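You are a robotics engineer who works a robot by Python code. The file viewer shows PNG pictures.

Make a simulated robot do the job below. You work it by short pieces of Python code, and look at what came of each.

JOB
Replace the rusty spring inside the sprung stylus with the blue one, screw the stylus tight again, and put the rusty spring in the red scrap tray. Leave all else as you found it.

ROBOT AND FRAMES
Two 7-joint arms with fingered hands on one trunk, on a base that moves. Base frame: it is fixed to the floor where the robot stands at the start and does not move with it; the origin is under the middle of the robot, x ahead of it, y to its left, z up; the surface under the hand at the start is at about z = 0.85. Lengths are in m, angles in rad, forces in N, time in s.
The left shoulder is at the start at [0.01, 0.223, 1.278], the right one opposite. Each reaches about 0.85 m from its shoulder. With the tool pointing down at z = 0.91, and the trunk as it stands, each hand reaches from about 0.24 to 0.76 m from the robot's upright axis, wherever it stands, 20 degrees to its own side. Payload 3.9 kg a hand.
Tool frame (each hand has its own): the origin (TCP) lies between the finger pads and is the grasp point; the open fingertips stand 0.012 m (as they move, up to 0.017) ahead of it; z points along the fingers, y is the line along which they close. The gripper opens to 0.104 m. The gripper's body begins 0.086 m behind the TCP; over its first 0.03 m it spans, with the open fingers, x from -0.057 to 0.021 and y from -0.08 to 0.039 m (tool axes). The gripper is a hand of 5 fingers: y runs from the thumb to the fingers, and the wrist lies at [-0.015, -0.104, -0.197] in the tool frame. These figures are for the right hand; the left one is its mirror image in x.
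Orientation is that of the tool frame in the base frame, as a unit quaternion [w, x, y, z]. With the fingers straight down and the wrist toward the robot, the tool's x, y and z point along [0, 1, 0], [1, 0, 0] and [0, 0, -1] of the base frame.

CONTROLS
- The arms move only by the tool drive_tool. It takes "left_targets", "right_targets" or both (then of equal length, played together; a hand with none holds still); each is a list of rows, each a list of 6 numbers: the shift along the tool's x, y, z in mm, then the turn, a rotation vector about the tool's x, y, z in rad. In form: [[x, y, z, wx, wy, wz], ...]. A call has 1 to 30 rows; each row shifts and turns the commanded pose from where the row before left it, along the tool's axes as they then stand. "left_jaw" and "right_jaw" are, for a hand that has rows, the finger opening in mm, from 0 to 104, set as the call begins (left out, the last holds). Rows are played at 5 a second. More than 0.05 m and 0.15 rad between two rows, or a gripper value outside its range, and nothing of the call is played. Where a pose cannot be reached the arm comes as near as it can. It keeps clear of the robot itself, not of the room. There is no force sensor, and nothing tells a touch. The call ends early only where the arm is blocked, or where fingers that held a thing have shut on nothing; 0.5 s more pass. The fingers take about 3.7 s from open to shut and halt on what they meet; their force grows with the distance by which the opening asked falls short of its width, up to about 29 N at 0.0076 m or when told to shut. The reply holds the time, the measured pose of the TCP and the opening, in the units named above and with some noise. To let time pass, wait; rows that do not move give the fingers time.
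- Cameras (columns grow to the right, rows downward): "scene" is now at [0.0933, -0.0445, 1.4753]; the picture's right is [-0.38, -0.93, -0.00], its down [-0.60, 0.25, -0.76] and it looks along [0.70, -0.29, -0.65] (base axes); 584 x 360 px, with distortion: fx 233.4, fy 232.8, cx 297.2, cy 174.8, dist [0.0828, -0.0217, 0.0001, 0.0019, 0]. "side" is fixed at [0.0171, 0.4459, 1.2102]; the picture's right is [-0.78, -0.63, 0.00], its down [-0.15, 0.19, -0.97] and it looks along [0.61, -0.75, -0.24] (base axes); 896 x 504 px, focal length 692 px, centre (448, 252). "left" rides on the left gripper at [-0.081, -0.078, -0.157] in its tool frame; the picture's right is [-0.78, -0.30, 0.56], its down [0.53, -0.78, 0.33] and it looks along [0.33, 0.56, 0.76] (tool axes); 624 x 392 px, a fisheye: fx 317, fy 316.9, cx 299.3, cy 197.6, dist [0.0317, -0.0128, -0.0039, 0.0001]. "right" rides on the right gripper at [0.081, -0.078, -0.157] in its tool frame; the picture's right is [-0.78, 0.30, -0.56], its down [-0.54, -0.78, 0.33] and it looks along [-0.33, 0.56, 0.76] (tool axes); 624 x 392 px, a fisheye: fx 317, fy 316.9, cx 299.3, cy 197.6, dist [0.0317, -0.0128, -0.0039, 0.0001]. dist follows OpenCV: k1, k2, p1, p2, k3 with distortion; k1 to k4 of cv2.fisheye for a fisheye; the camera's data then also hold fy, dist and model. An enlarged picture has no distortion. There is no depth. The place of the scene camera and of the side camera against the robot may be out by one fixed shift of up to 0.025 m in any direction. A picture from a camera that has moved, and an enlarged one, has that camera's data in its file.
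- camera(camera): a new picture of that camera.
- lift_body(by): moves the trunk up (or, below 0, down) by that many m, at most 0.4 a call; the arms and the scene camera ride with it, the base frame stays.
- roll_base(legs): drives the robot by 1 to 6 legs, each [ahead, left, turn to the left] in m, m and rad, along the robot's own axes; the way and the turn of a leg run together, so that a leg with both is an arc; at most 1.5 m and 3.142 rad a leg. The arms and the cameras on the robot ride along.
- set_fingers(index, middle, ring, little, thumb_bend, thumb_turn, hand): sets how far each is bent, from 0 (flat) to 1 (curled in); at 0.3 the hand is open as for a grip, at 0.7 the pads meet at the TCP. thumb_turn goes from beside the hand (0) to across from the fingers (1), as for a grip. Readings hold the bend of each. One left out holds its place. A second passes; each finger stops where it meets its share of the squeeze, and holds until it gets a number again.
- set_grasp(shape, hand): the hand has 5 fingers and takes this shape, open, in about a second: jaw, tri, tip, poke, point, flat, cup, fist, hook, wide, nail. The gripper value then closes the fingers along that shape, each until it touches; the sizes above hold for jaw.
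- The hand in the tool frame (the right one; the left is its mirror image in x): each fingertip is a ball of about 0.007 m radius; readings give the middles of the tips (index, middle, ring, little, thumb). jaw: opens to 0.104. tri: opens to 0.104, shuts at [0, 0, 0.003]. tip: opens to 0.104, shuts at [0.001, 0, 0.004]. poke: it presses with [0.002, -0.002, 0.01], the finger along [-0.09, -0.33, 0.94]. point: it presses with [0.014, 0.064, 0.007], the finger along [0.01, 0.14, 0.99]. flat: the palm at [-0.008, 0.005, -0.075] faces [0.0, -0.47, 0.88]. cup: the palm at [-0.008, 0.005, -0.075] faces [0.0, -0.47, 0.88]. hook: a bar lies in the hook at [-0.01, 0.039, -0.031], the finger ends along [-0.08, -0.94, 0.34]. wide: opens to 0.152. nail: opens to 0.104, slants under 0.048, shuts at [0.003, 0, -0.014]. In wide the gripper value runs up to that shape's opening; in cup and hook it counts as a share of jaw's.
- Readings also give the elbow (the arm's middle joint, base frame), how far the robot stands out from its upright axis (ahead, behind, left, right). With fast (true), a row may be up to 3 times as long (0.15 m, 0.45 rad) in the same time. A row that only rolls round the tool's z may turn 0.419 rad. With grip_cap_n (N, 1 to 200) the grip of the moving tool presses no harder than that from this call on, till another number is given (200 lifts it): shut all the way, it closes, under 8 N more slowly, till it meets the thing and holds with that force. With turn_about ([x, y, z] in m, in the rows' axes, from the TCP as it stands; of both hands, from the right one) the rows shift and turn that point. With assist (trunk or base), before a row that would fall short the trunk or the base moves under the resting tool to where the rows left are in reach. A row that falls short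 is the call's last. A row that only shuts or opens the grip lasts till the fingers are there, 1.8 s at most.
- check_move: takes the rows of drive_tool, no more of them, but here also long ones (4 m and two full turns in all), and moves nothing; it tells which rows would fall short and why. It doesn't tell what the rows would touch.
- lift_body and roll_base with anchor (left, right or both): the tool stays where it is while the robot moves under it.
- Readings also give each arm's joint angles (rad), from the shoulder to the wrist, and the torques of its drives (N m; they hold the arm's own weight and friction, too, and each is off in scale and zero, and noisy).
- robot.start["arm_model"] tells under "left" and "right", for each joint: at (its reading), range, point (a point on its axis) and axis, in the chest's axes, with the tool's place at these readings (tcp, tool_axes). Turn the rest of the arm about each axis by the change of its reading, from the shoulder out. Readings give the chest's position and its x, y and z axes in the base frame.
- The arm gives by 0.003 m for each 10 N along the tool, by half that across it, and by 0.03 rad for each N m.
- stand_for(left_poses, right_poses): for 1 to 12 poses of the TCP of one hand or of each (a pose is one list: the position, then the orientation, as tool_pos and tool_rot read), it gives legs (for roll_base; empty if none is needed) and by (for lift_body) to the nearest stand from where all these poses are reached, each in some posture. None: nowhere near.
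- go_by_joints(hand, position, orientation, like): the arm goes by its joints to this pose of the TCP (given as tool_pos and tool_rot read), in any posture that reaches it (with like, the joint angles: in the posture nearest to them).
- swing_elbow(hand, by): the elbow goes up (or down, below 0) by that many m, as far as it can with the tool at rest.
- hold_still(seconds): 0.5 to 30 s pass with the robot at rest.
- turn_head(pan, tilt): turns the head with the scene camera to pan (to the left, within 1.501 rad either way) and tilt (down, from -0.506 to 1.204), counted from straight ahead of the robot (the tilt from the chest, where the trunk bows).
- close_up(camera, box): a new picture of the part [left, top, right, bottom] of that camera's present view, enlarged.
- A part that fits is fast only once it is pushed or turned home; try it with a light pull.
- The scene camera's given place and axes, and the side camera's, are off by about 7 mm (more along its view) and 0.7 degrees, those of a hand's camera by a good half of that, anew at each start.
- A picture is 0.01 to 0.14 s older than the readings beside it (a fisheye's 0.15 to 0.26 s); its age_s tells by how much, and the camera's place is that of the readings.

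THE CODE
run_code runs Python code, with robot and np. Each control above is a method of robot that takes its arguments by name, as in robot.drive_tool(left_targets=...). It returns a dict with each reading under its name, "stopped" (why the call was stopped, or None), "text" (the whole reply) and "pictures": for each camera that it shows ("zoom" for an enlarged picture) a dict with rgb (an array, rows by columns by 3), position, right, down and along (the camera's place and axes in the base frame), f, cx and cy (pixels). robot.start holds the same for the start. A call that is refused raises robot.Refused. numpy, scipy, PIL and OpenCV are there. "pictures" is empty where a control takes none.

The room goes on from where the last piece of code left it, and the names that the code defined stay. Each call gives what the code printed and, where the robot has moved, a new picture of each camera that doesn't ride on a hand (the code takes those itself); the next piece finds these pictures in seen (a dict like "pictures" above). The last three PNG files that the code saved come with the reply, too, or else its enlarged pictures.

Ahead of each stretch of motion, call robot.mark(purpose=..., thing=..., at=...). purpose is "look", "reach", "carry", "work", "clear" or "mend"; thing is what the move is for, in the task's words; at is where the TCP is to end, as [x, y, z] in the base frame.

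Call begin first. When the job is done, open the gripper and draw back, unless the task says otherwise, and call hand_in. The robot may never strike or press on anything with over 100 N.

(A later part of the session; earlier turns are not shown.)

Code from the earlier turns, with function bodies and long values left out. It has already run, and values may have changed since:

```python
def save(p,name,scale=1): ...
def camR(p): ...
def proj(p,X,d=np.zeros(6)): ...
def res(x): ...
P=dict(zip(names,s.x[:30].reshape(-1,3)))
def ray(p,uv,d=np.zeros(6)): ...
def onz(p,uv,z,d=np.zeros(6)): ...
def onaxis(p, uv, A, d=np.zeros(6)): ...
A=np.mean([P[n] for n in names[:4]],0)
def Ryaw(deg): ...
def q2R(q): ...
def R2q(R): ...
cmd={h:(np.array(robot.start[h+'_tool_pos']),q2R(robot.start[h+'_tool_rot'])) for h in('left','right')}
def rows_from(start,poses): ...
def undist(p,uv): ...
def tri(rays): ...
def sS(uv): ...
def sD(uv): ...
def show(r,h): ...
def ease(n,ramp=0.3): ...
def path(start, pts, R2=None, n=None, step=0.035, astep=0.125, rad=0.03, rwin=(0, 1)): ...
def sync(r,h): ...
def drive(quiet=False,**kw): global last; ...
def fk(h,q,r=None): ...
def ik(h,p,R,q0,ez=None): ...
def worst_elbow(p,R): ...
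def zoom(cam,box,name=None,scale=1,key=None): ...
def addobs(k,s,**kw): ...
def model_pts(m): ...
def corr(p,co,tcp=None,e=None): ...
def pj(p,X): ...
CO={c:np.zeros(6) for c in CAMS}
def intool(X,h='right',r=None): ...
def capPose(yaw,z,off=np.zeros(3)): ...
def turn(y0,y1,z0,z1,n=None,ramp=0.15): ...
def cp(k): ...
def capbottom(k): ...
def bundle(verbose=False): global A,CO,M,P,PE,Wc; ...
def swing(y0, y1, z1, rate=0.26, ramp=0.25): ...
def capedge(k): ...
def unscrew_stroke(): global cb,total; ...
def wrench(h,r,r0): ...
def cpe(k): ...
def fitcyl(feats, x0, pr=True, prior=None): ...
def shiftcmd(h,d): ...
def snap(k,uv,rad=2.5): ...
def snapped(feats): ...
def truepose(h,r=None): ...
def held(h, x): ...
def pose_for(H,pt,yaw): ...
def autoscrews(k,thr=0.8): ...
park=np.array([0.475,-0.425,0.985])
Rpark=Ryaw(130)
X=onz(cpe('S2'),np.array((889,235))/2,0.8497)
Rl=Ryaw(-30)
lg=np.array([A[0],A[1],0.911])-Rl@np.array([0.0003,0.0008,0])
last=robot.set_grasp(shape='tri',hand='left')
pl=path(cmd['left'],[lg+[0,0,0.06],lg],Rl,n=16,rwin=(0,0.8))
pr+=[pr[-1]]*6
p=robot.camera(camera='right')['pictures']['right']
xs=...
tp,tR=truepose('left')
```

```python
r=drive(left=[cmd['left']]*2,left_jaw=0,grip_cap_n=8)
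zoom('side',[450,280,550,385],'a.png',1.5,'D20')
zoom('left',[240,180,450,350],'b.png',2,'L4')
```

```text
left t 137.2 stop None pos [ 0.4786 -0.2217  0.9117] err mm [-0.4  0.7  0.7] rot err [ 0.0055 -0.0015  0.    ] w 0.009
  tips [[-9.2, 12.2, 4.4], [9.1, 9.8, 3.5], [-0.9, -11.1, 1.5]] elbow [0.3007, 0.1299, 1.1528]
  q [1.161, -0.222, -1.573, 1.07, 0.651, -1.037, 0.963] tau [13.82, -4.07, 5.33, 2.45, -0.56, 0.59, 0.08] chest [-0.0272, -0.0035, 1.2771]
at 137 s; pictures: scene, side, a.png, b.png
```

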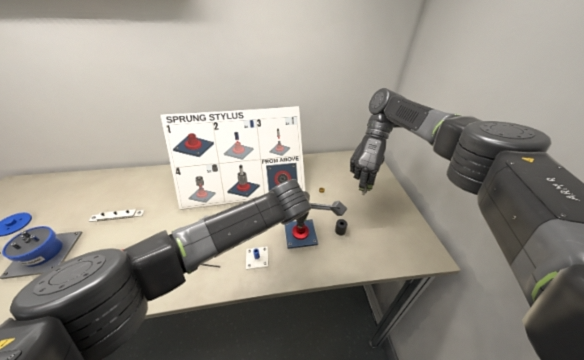

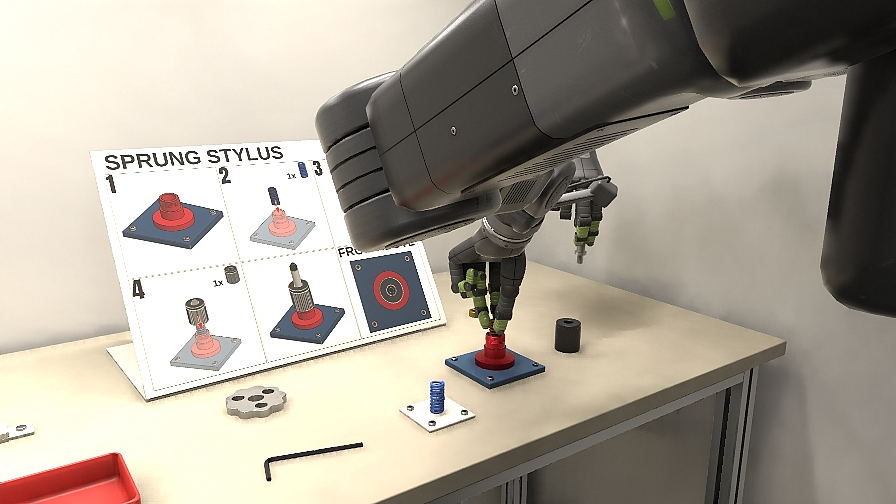

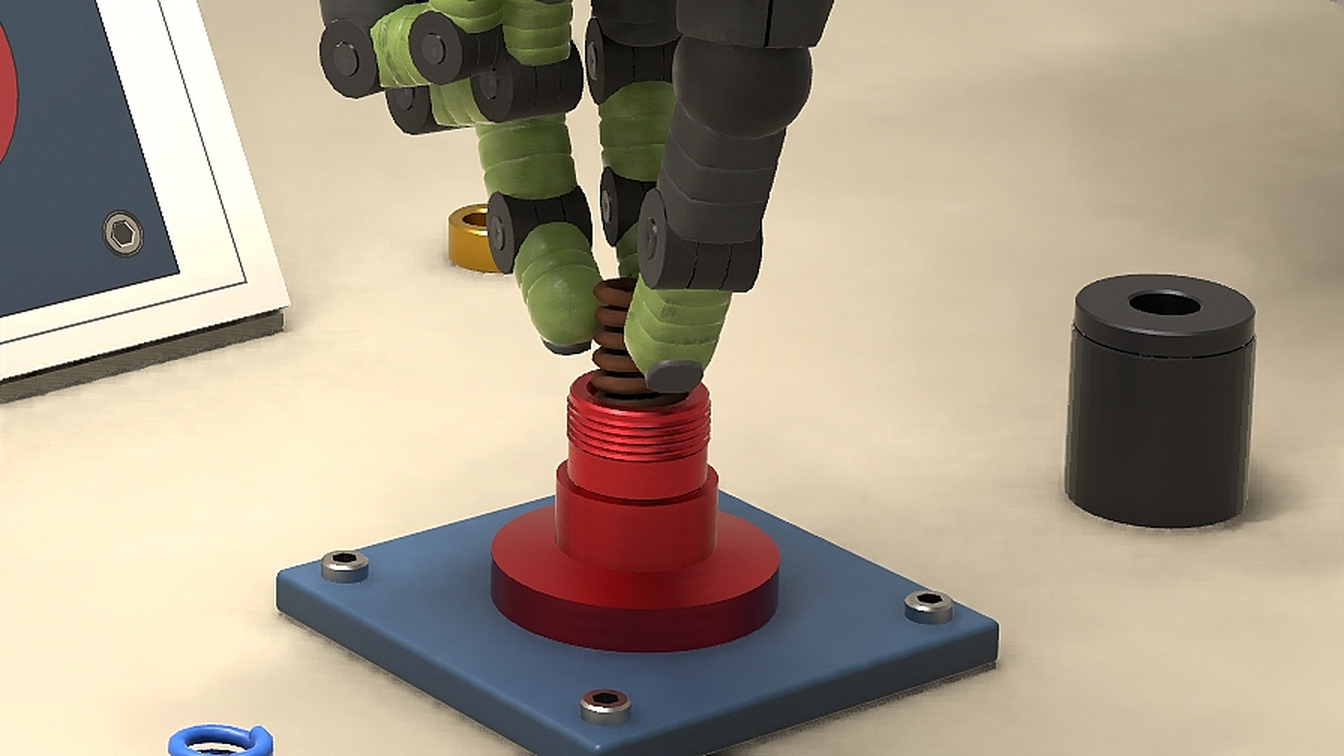

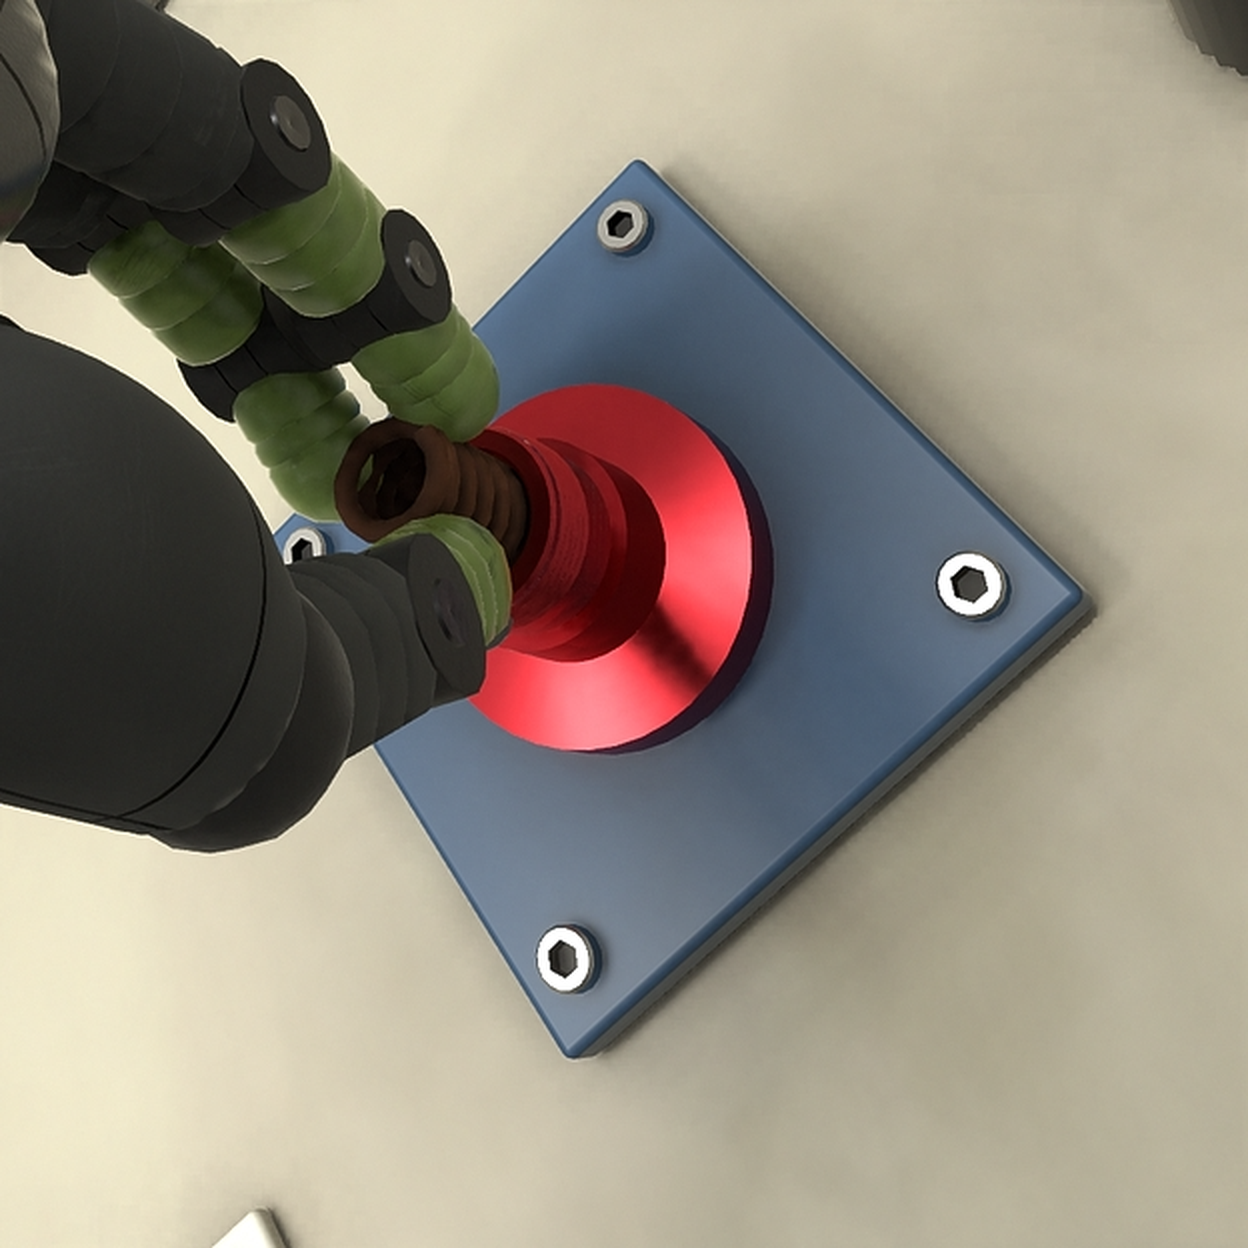

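```python
autoscrews('L4')
tray=np.array([0.569,0.270,0.853+0.0335])
robot.mark(purpose='carry',thing='rusty spring',at=[float(v) for v in tray])
p,R=cmd['left']; rusty_grip=cmd['left']
r=drive(left=path(cmd['left'],[p+[0,0,0.035]],n=7))
zoom('side',[450,270,550,375],'a.png',1.5,'D21')
zoom('left',[240,180,450,350],'b.png',2,'L5')
zoom('scene',[0,200,200,330],'c.png',2,'S9')
```

```text
L4 {'B1': [281.0, 479.5], 'B2': [484.5, 291.9], 'B3': [310.0, 112.1]}
left t 139.0 stop None pos [ 0.4777 -0.2218  0.9464] err mm [-1.3  0.6  0.4] rot err [ 0.0055 -0.0015  0.    ] w 0.0093
  tips [[-9.2, 12.2, 4.4], [8.5, 10.7, 3.7], [-0.9, -11.1, 1.5]] elbow [0.3053, 0.1368, 1.1677]
  q [1.208, -0.208, -1.529, 1.133, 0.681, -1.108, 0.955] tau [13.39, -4.05, 6.25, 2.79, -0.59, 0.63, 0.08] chest [-0.0272, -0.0034, 1.2771]
at 139 s; pictures: scene, side, a.png, b.png, c.png
```

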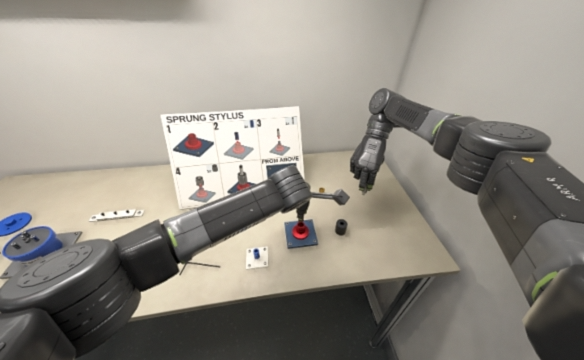

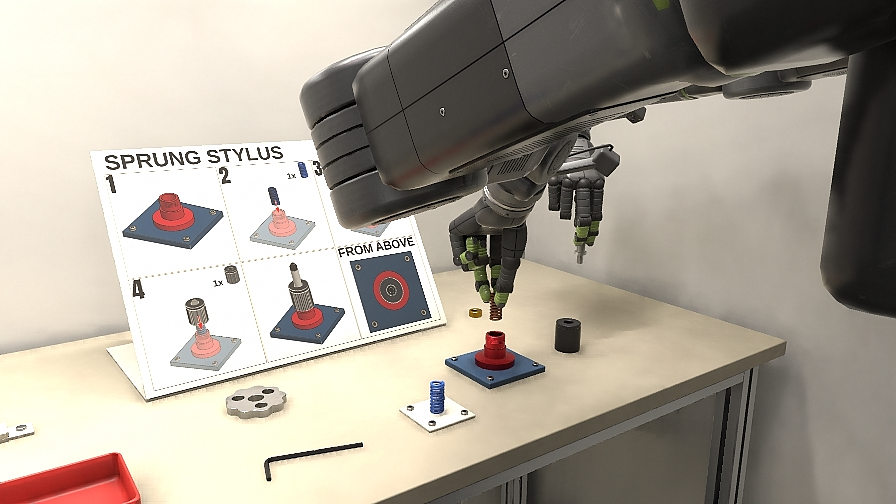

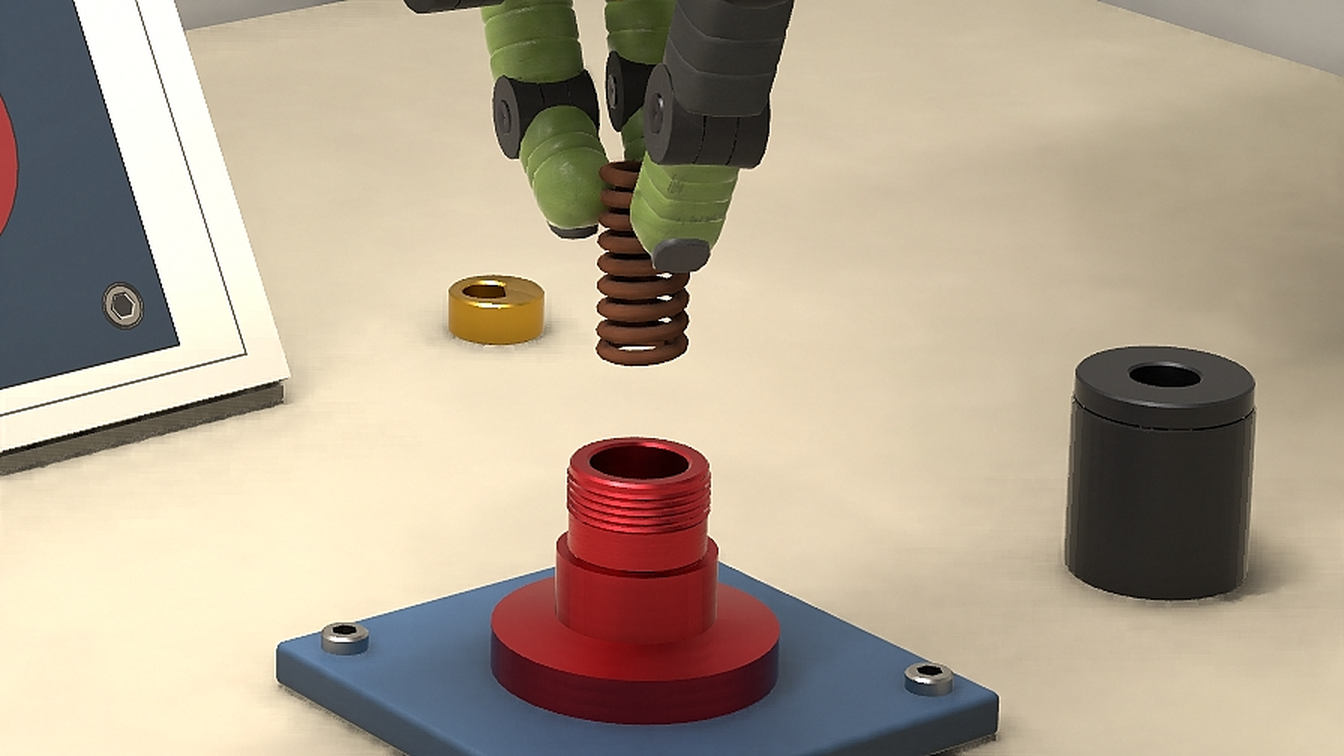

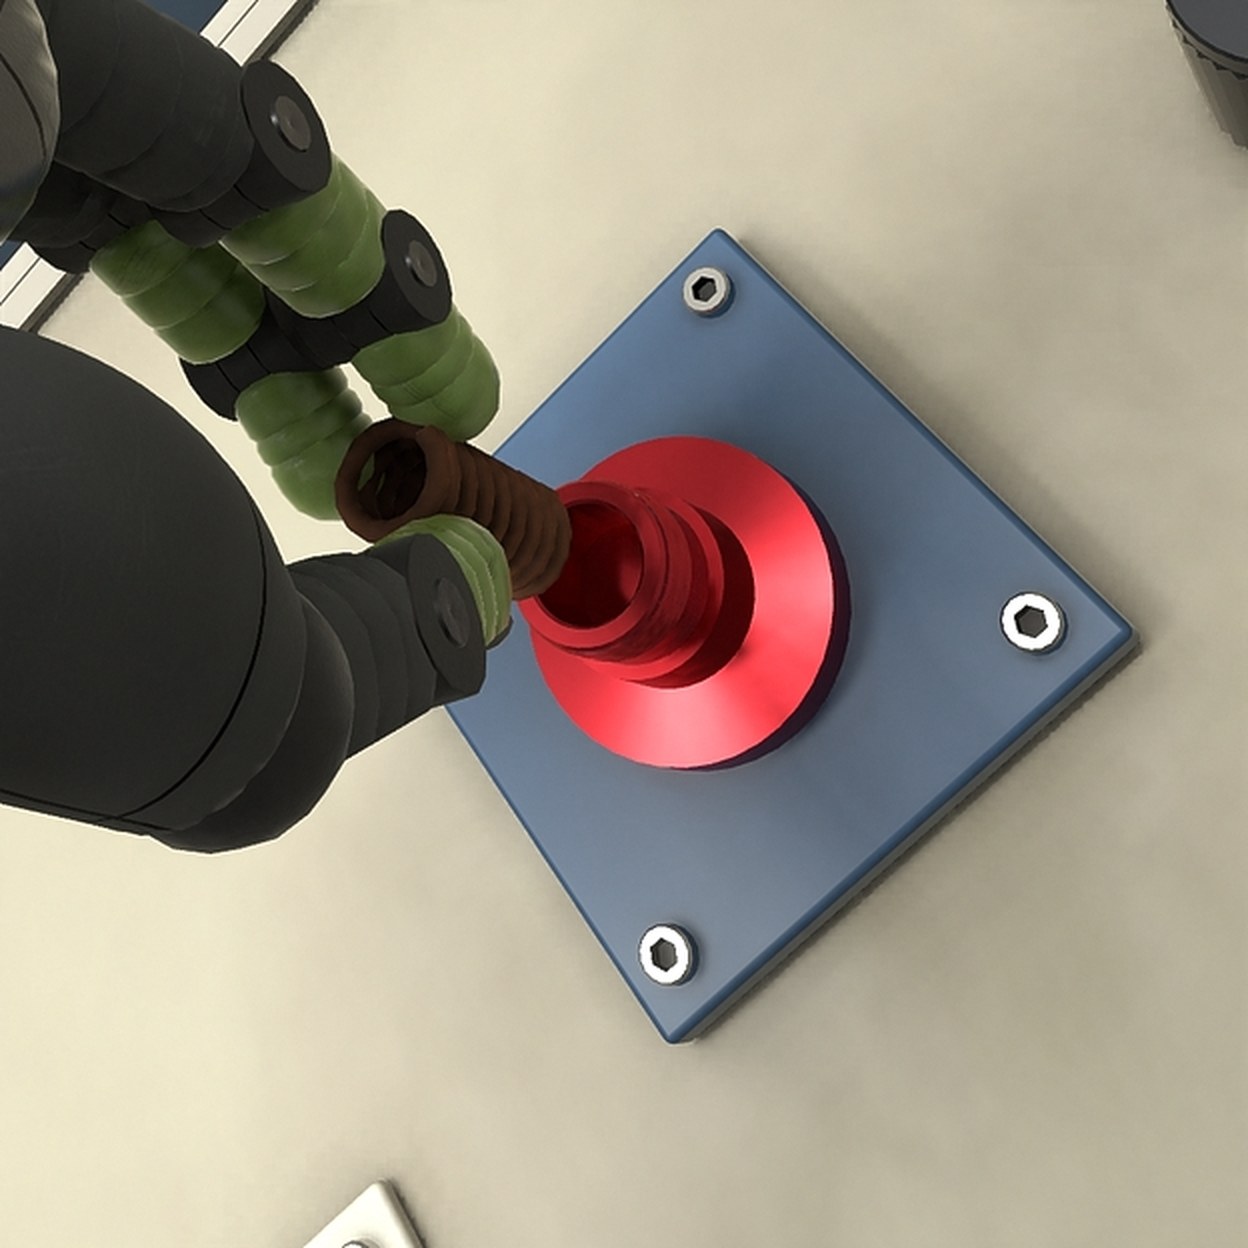

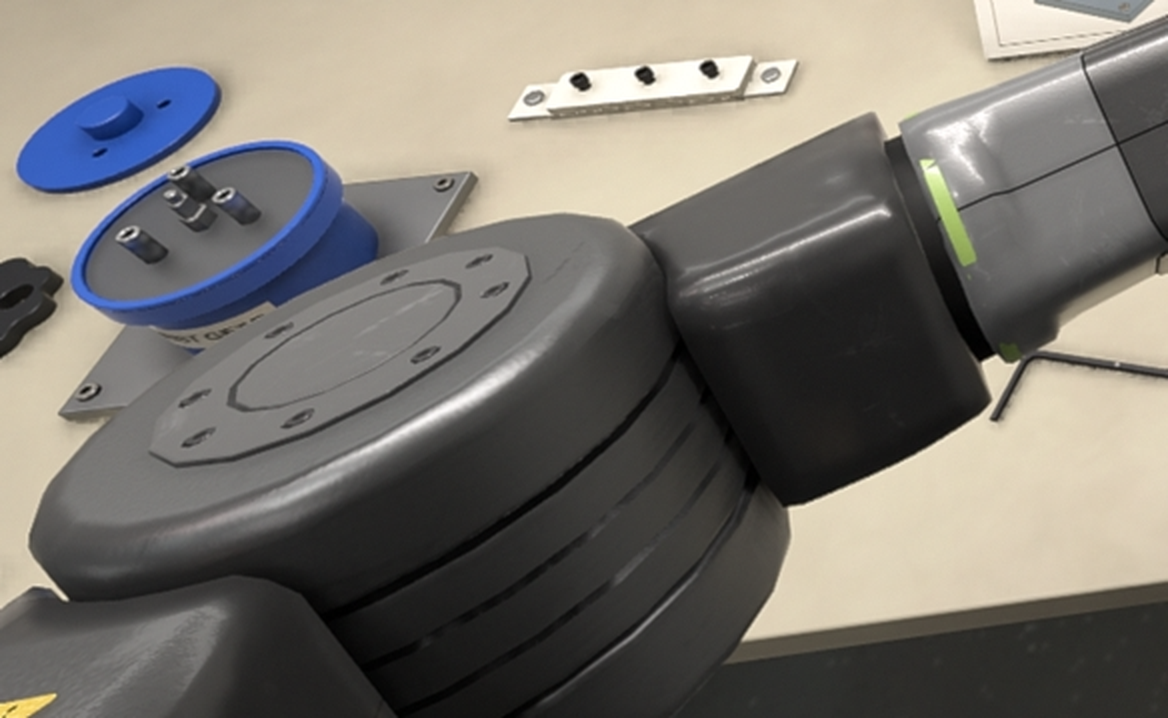

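```python
autoscrews('L5'); rusty_out=cmd['left']
print(onaxis(cpe('D21'),np.array((597,353))/1.5,A),onaxis(cpe('D21'),np.array((600,166))/1.5,A))
tray=np.array([0.568,0.270,0.885])
ps=path(cmd['left'],[[0.505,-0.05,0.975],tray+[0,0,0.075],tray],n=22,rad=0.04)
print(robot.check_move(left_targets=rows_from(cmd['left'],ps))['text'])
r=drive(left=ps)
zoom('left',[210,150,480,380],'b.png',1.6,'L6')
zoom('side',[0,380,200,503],'a.png',1.2,'D22')
```

```text
L5 {'B1': [331.6, 477.3], 'B2': [515.0, 310.6], 'B3': [352.0, 144.5]}
[-0.0076  0.9151] [-0.0078  0.9485]
every row is in reach
left fingertips at the last pose, as now bent (base frame): [[0.573, 0.257, 0.881], [0.581, 0.272, 0.882], [0.575, 0.295, 0.95], [0.581, 0.306, 0.956], [0.557, 0.275, 0.883]]
left t 144.4 stop None pos [0.5679 0.2703 0.8858] err mm [-0.1  0.3  0.8] rot err [0.     0.     0.0018] w 0.0092
  tips [[-8.0, 11.2, 3.4], [8.6, 9.5, 3.4], [-1.1, -10.7, 3.1]] elbow [0.2178, 0.4567, 1.1723]
  q [1.101, 0.845, -1.435, 1.319, 1.354, -0.639, -0.056] tau [12.13, 2.15, 5.52, 2.01, -0.16, 0.69, 0.1] chest [-0.0278, -0.0002, 1.2754]
at 144 s; pictures: scene, side, b.png, a.png
```

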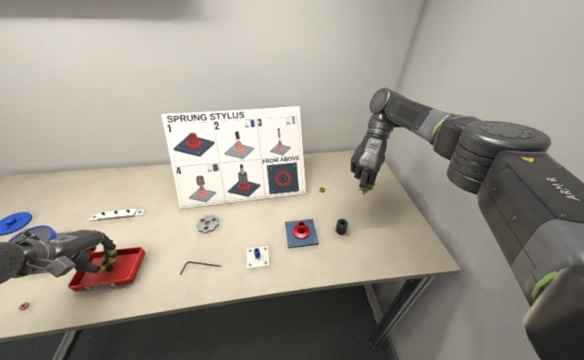

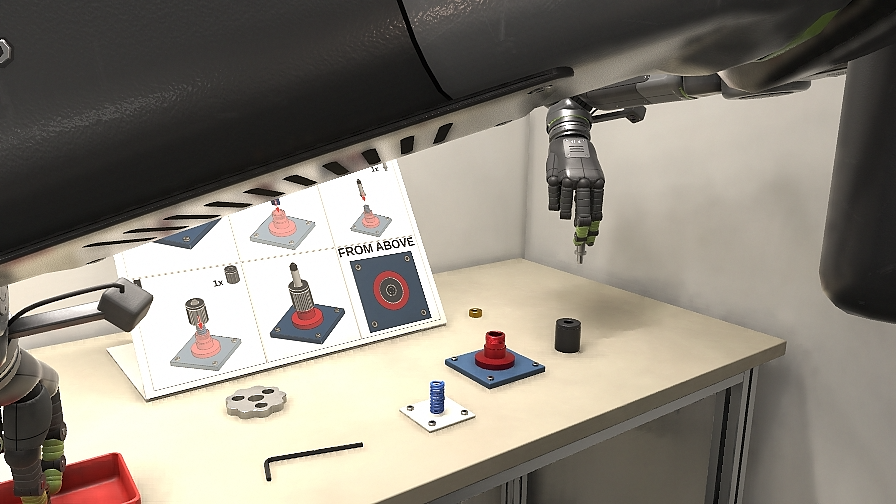

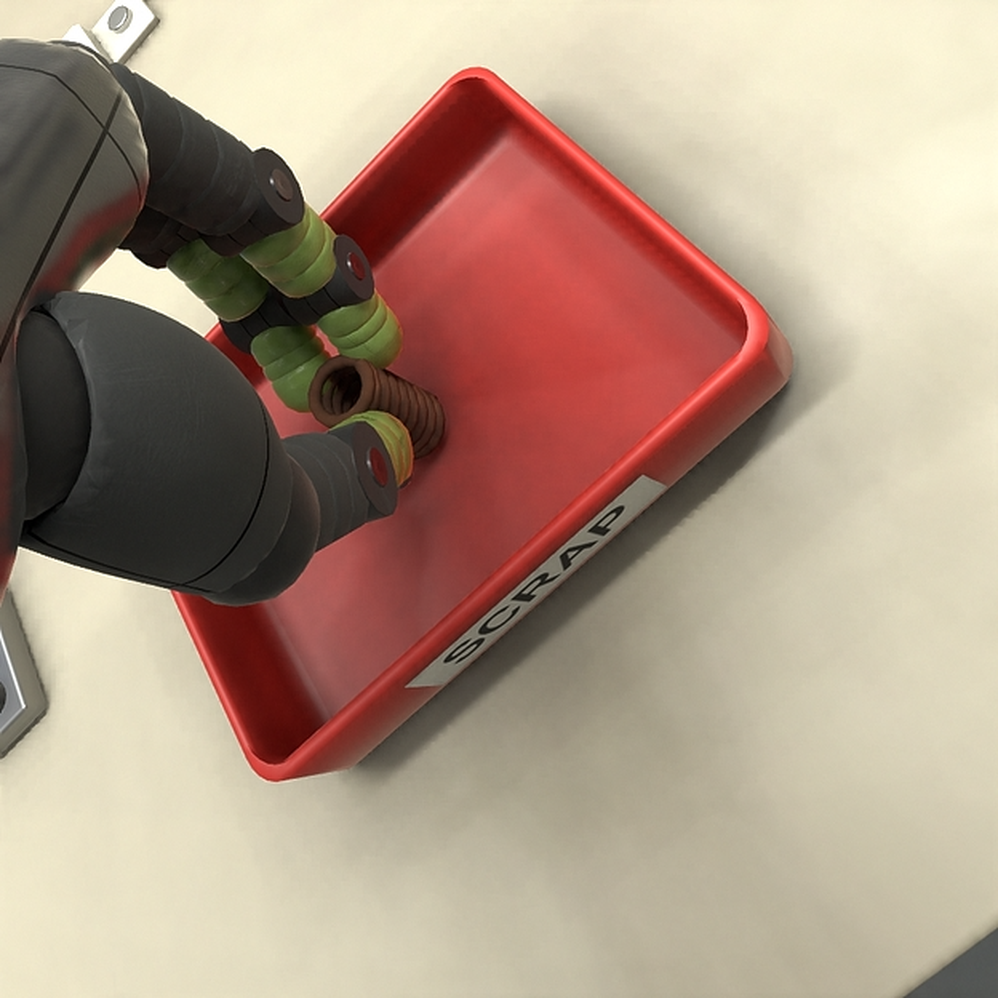

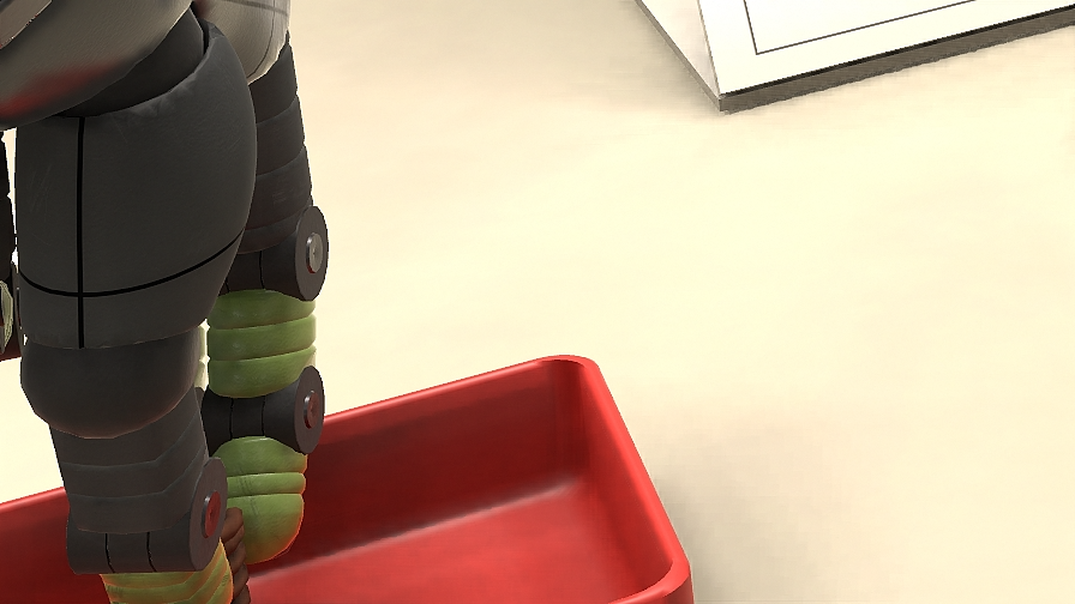

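```python
bundle()
robot.mark(purpose='clear',thing='rusty spring',at=[float(v) for v in tray])
r=drive(left=[cmd['left']],left_jaw=36,quiet=True)
zoom('left',[210,150,480,380],'c.png',1.2,'L7')
bg=np.array([P['SP'][0],P['SP'][1],0.8845])-Rl@np.array([0.0,0.0013,0])
robot.mark(purpose='reach',thing='blue spring',at=[float(v) for v in bg])
ps=path(cmd['left'],[tray+[0,0,0.06],bg+[0,0,0.06],bg],n=19,rad=0.03)
r=drive(left=ps)
zoom('left',[240,180,450,350],'b.png',2,'L8')
zoom('side',[385,345,490,440],'a.png',1.5,'D23')
```

```text
{('right', 130.0): [-0.4, 1.6, 0.5, 0.9, 0.2, 2.5], ('left', 135.1): [-0.2, -0.7, -0.7, -0.3, 0.2, 0.2], ('left', 137.2): [0.2, 0.5, 0.2, 0.1, -0.3, 0.8], ('left', 139.0): [0.2, -0.3, 0.3, -0.1, -0.3, -0.6]}
cost 134.1 M [ 0.4798 -0.2226  0.8607 -0.2561  0.0359  0.4547 -0.0818  0.8567 -0.2564  0.021   0.9634  0.4549 -0.0818  0.8871] sd [0.0002 0.0002 0.0004]
left t 150.9 stop None pos [ 0.4528 -0.0807  0.8848] err mm [-0.9  0.5  0.3] rot err [0.     0.     0.0018] w 0.0354
  tips [[-9.2, 24.4, 3.8], [8.6, 25.5, 4.0], [-0.2, -26.4, 3.3]] elbow [0.2926, 0.2773, 1.1164]
  q [1.056, 0.229, -1.548, 1.59, 0.529, -1.091, 1.007] tau [13.19, -2.2, 6.61, 3.66, -0.42, 0.51, 0.1] chest [-0.0277, -0.0013, 1.2775]
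at 151 s; pictures: scene, side, c.png, b.png, a.png
```

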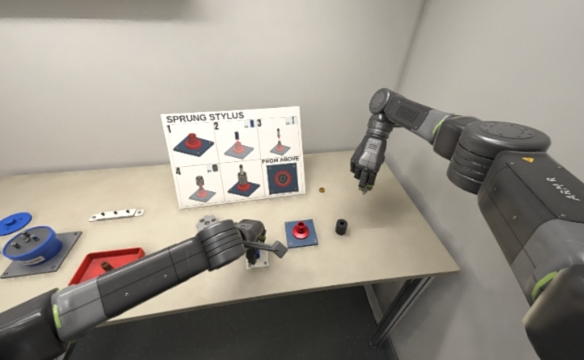

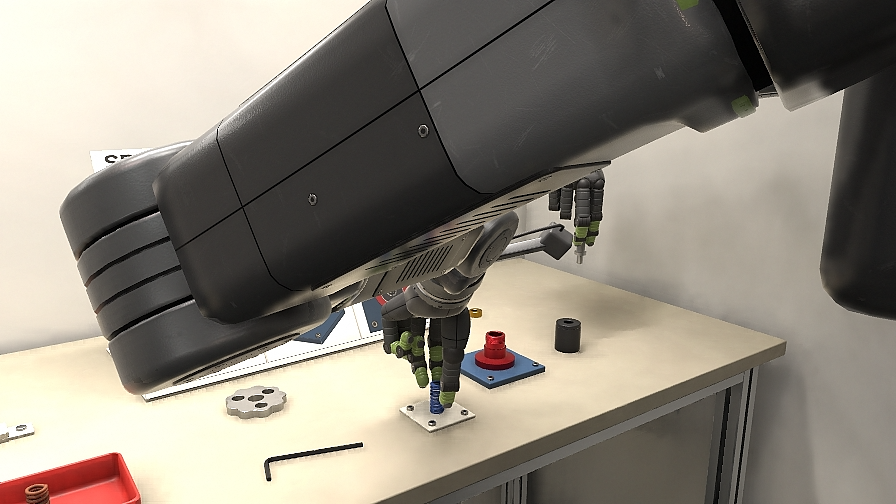

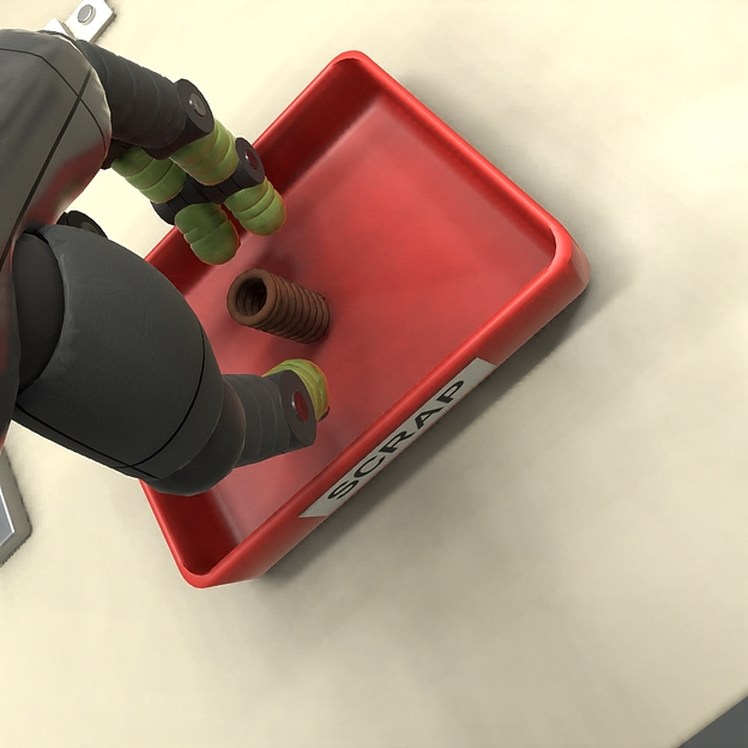

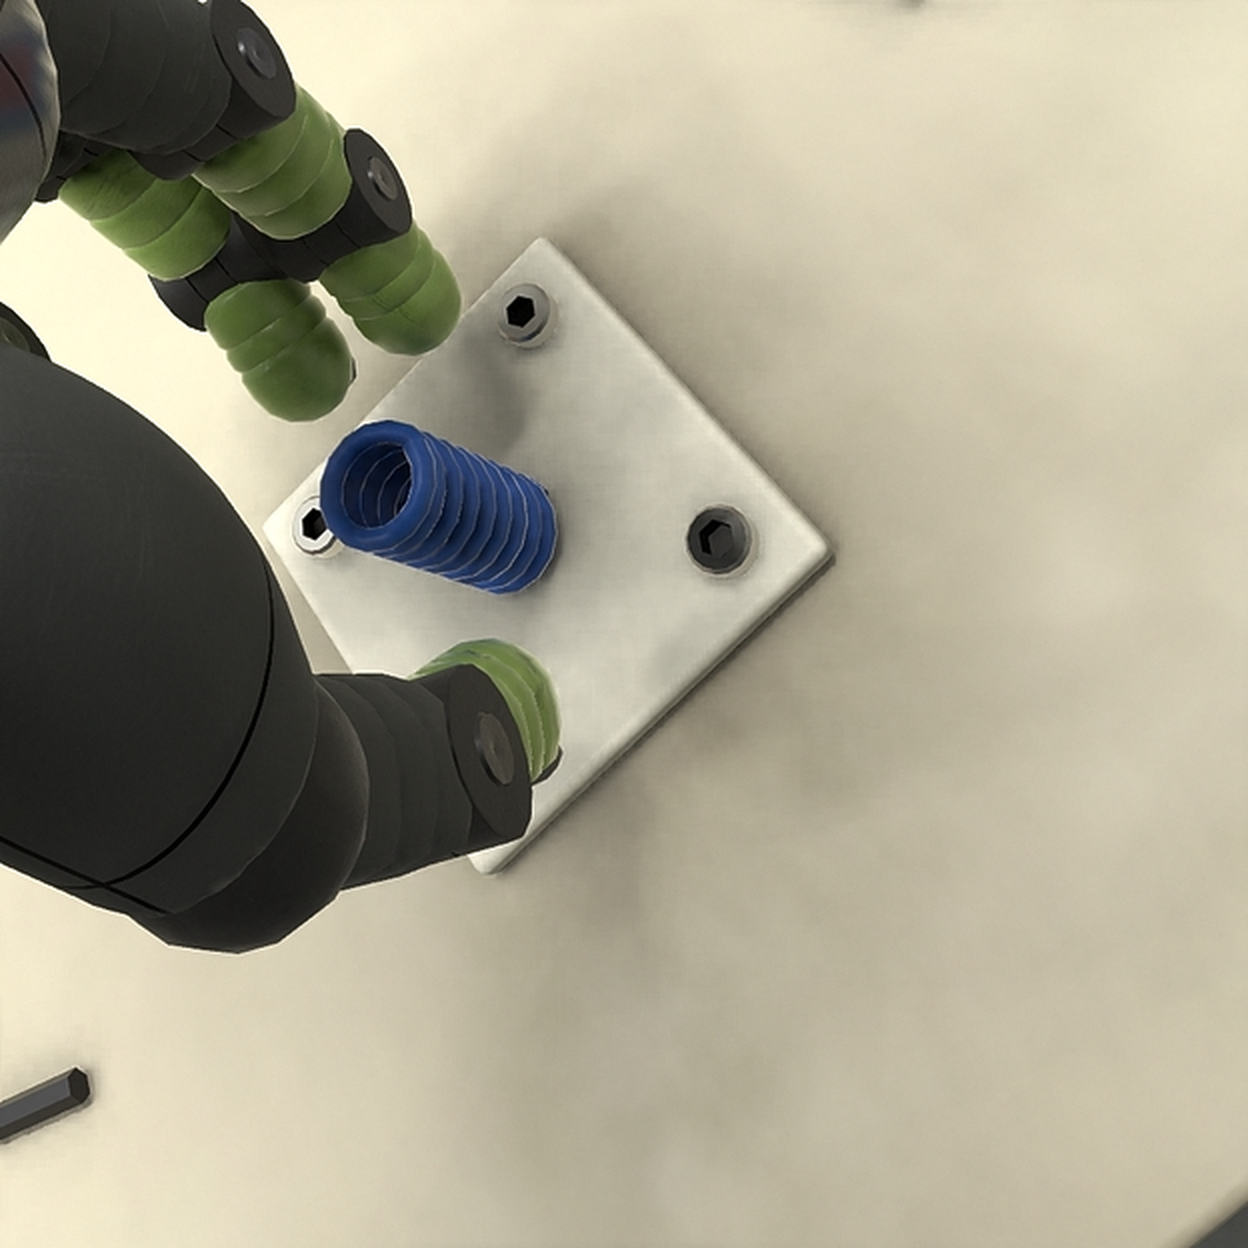

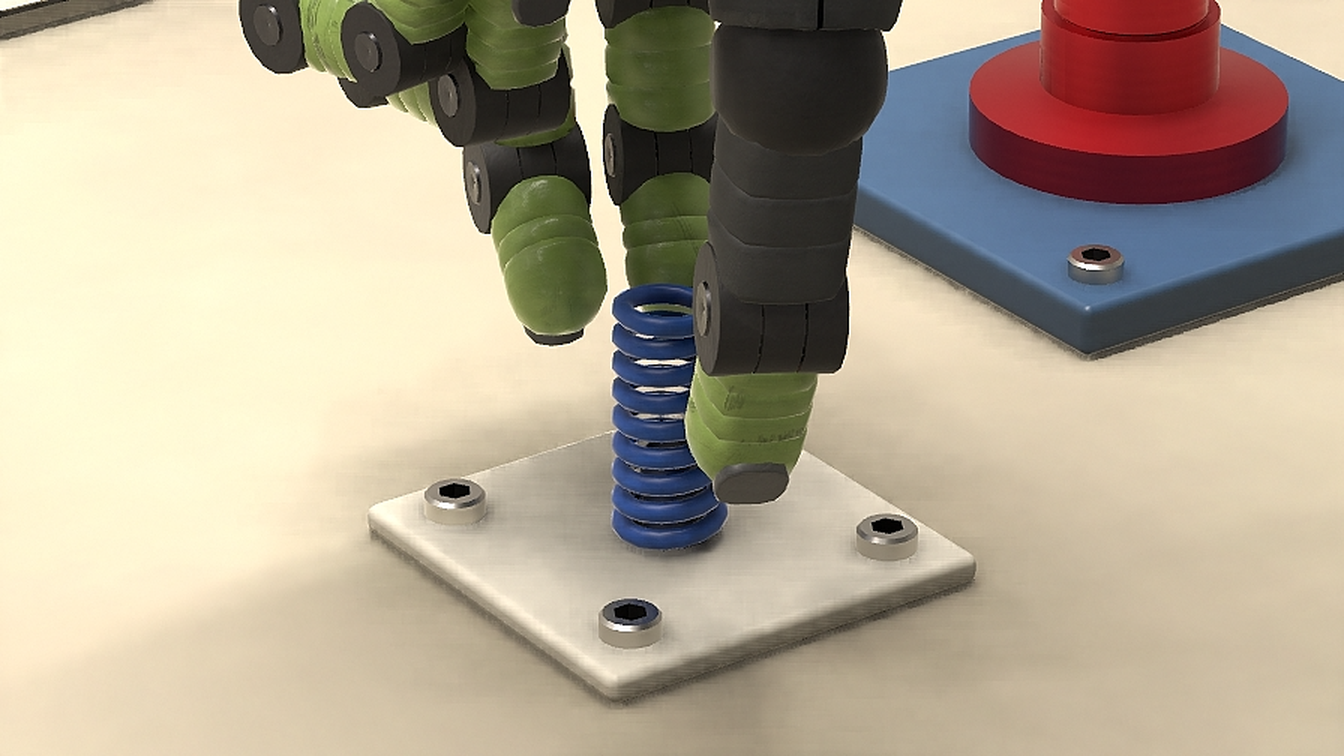

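```python
addobs('L8',2,W3=(520.5,311),W2=(716,539),W4=(314,524)); autoscrews('D23'); bundle()
tp,tR=truepose('left'); d=tR.T@(np.array([P['SP'][0],P['SP'][1],0.881])-tp); print(d*1000,tp-cmd['left'][0])
e=d-np.array([-0.0001,0.0014,d[2]]); bg=cmd['left'][0]+tR@e
r=drive(left=path(cmd['left'],[bg],n=2)+[(bg,Rl)]*2,left_jaw=0,grip_cap_n=8)
zoom('left',[240,180,450,350],'b.png',2,'L9')
zoom('side',[385,345,490,440],'a.png',1.5,'D24')
```

```text
D23 {'B1': [730.8, 169.7], 'W1': [420.3, 408.0], 'W2': [591.4, 350.7], 'W4': [303.3, 327.4]}
{('left', 135.1): [-0.1, -0.7, -0.8, -0.4, 0.3, 0.1], ('left', 137.2): [0.2, 0.5, 0.1, 0.1, -0.2, 0.7], ('left', 139.0): [0.2, -0.3, 0.3, -0.1, -0.3, -0.6], ('left', 150.9): [-0.3, -0.0, 0.2, 0.2, -0.3, 0.2]}
cost 135.9 M [ 0.4798 -0.2226  0.8607 -0.2564  0.0359  0.4548 -0.0818  0.8567 -0.2569  0.021   0.9634  0.4549 -0.0818  0.8871] sd [0.0002 0.0002 0.0004]
[0.3365 2.6723 4.0357] [-0.0013  0.0004  0.0005]
left t 153.4 stop None pos [ 0.4537 -0.0807  0.8859] err mm [-1.4  0.7  1.4] rot err [0.     0.     0.0018] w 0.0057
  tips [[-8.7, 7.6, 4.8], [8.6, 12.3, 4.3], [0.4, -12.1, 2.7]] elbow [0.2918, 0.2769, 1.1165]
  q [1.058, 0.229, -1.546, 1.587, 0.532, -1.089, 1.004] tau [12.94, -1.78, 6.32, 3.06, -0.65, 0.49, 0.13] chest [-0.0277, -0.0014, 1.2775]
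at 153 s; pictures: scene, side, b.png, a.png
```

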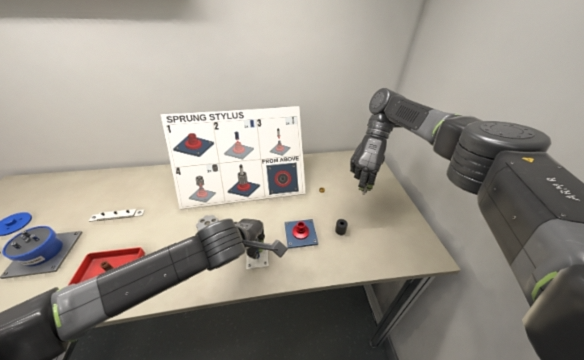

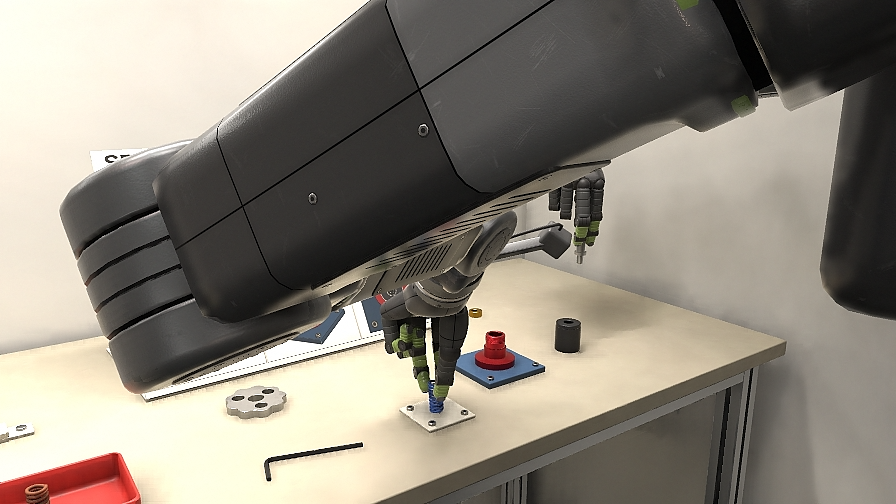

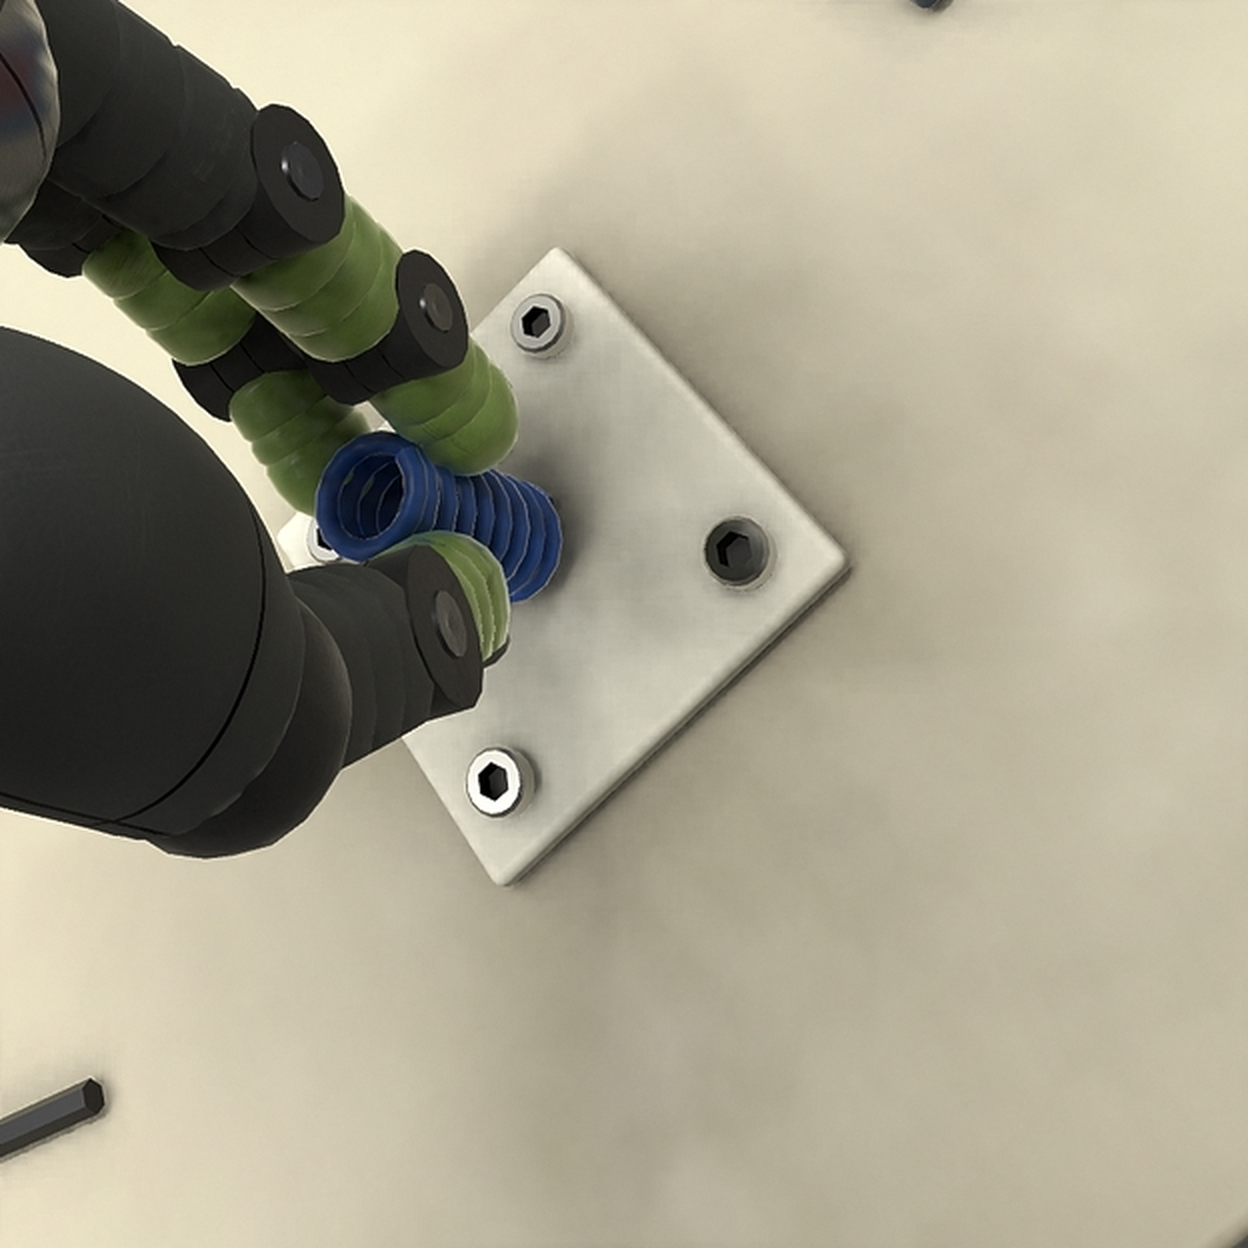

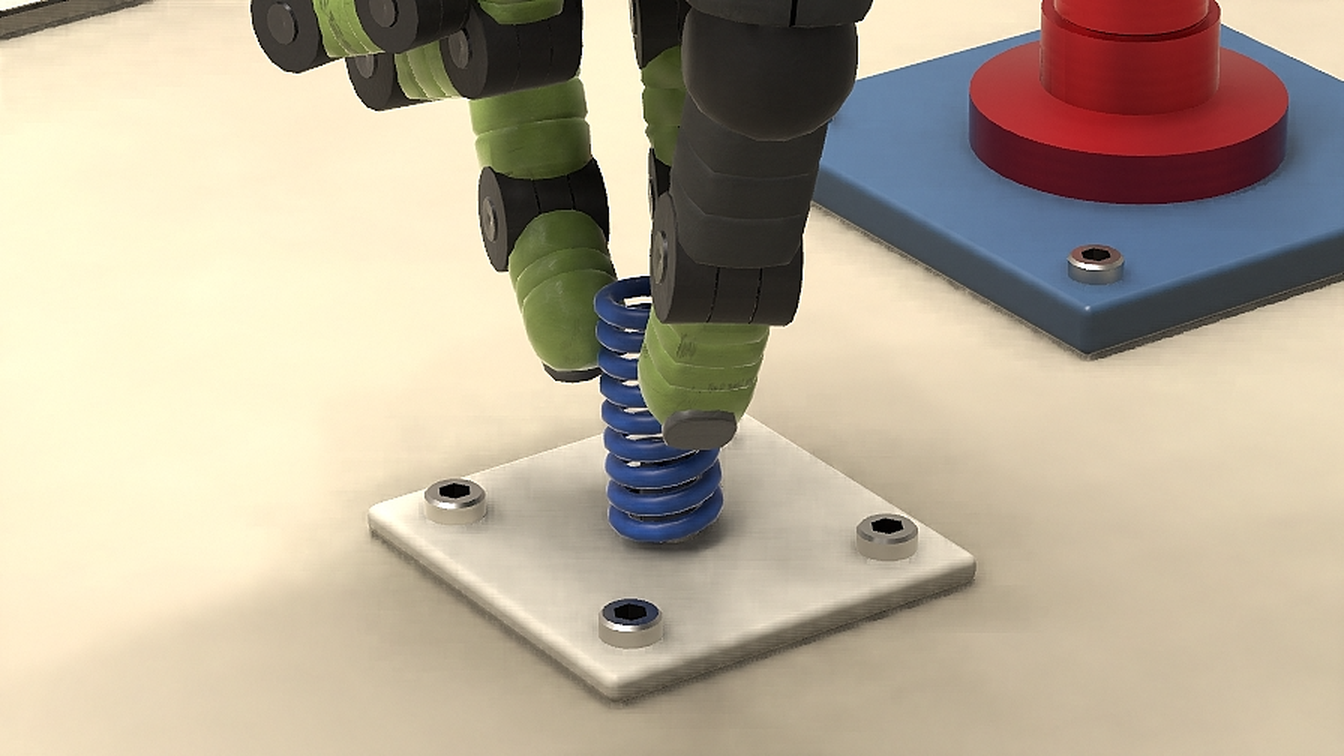

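```python
addobs('L9',2,W3=(536,322),W2=(734,550),W1=(493,781))
hov=np.array([A[0],A[1],0.896+0.007+0.0305])-Rl@np.array([0.0,0.0005,0])
robot.mark(purpose='carry',thing='blue spring',at=[float(hov[0]),float(hov[1]),0.9105])
p=cmd['left'][0]; p1=p+Rl@np.array([-0.0012,0,0])+[0,0,0.001]
ps=path(cmd['left'],[p1],n=2)+[(p1+[0,0,dz],Rl) for dz in(0.003,0.008,0.014,0.021,0.03)]
rest=path(ps[-1],[[p1[0],p1[1],0.955],[hov[0],hov[1],0.96],hov],n=14,rad=0.02)[1:]
ps+=rest; print(np.round([x[0] for x in ps],4))
r=drive(left=ps)
zoom('side',[460,285,535,369],'a.png',1.5,'D25')
zoom('left',[240,180,450,350],'b.png',2,'L10')
zoom('scene',[275,200,335,255],'c.png',2,'S10')
```

```text
[[ 0.4548 -0.0819  0.885 ]
 [ 0.4545 -0.0824  0.8855]
 [ 0.4545 -0.0824  0.8885]
 [ 0.4545 -0.0824  0.8935]
 [ 0.4545 -0.0824  0.8995]
 [ 0.4545 -0.0824  0.9065]
 [ 0.4545 -0.0824  0.9155]
 [ 0.4545 -0.0824  0.9249]
 [ 0.4545 -0.0825  0.9366]
 [ 0.4558 -0.09    0.9504]
 [ 0.4591 -0.1084  0.9558]
 [ 0.4625 -0.1278  0.9566]
 [ 0.466  -0.1472  0.9573]
 [ 0.4694 -0.1666  0.958 ]
 [ 0.4729 -0.1859  0.9587]
 [ 0.4763 -0.2053  0.9593]
 [ 0.4789 -0.2201  0.9541]
 [ 0.4793 -0.2224  0.9429]
 [ 0.4793 -0.2224  0.9358]
 [ 0.4793 -0.2224  0.9335]]
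left t 157.7 stop None pos [ 0.4771 -0.2226  0.9341] err mm [-2.2 -0.2  0.6] rot err [0.0017 0.001  0.0018] w 0.0042
  tips [[-8.7, 7.6, 4.8], [8.8, 11.6, 4.0], [0.7, -11.8, 3.4]] elbow [0.3003, 0.131, 1.1526]
  q [1.159, -0.215, -1.494, 1.115, 0.634, -1.107, 0.927] tau [13.47, -4.03, 4.94, 2.97, -0.66, 0.55, 0.25] chest [-0.0273, -0.0044, 1.2769]
at 158 s; pictures: scene, side, a.png, b.png, c.png
```

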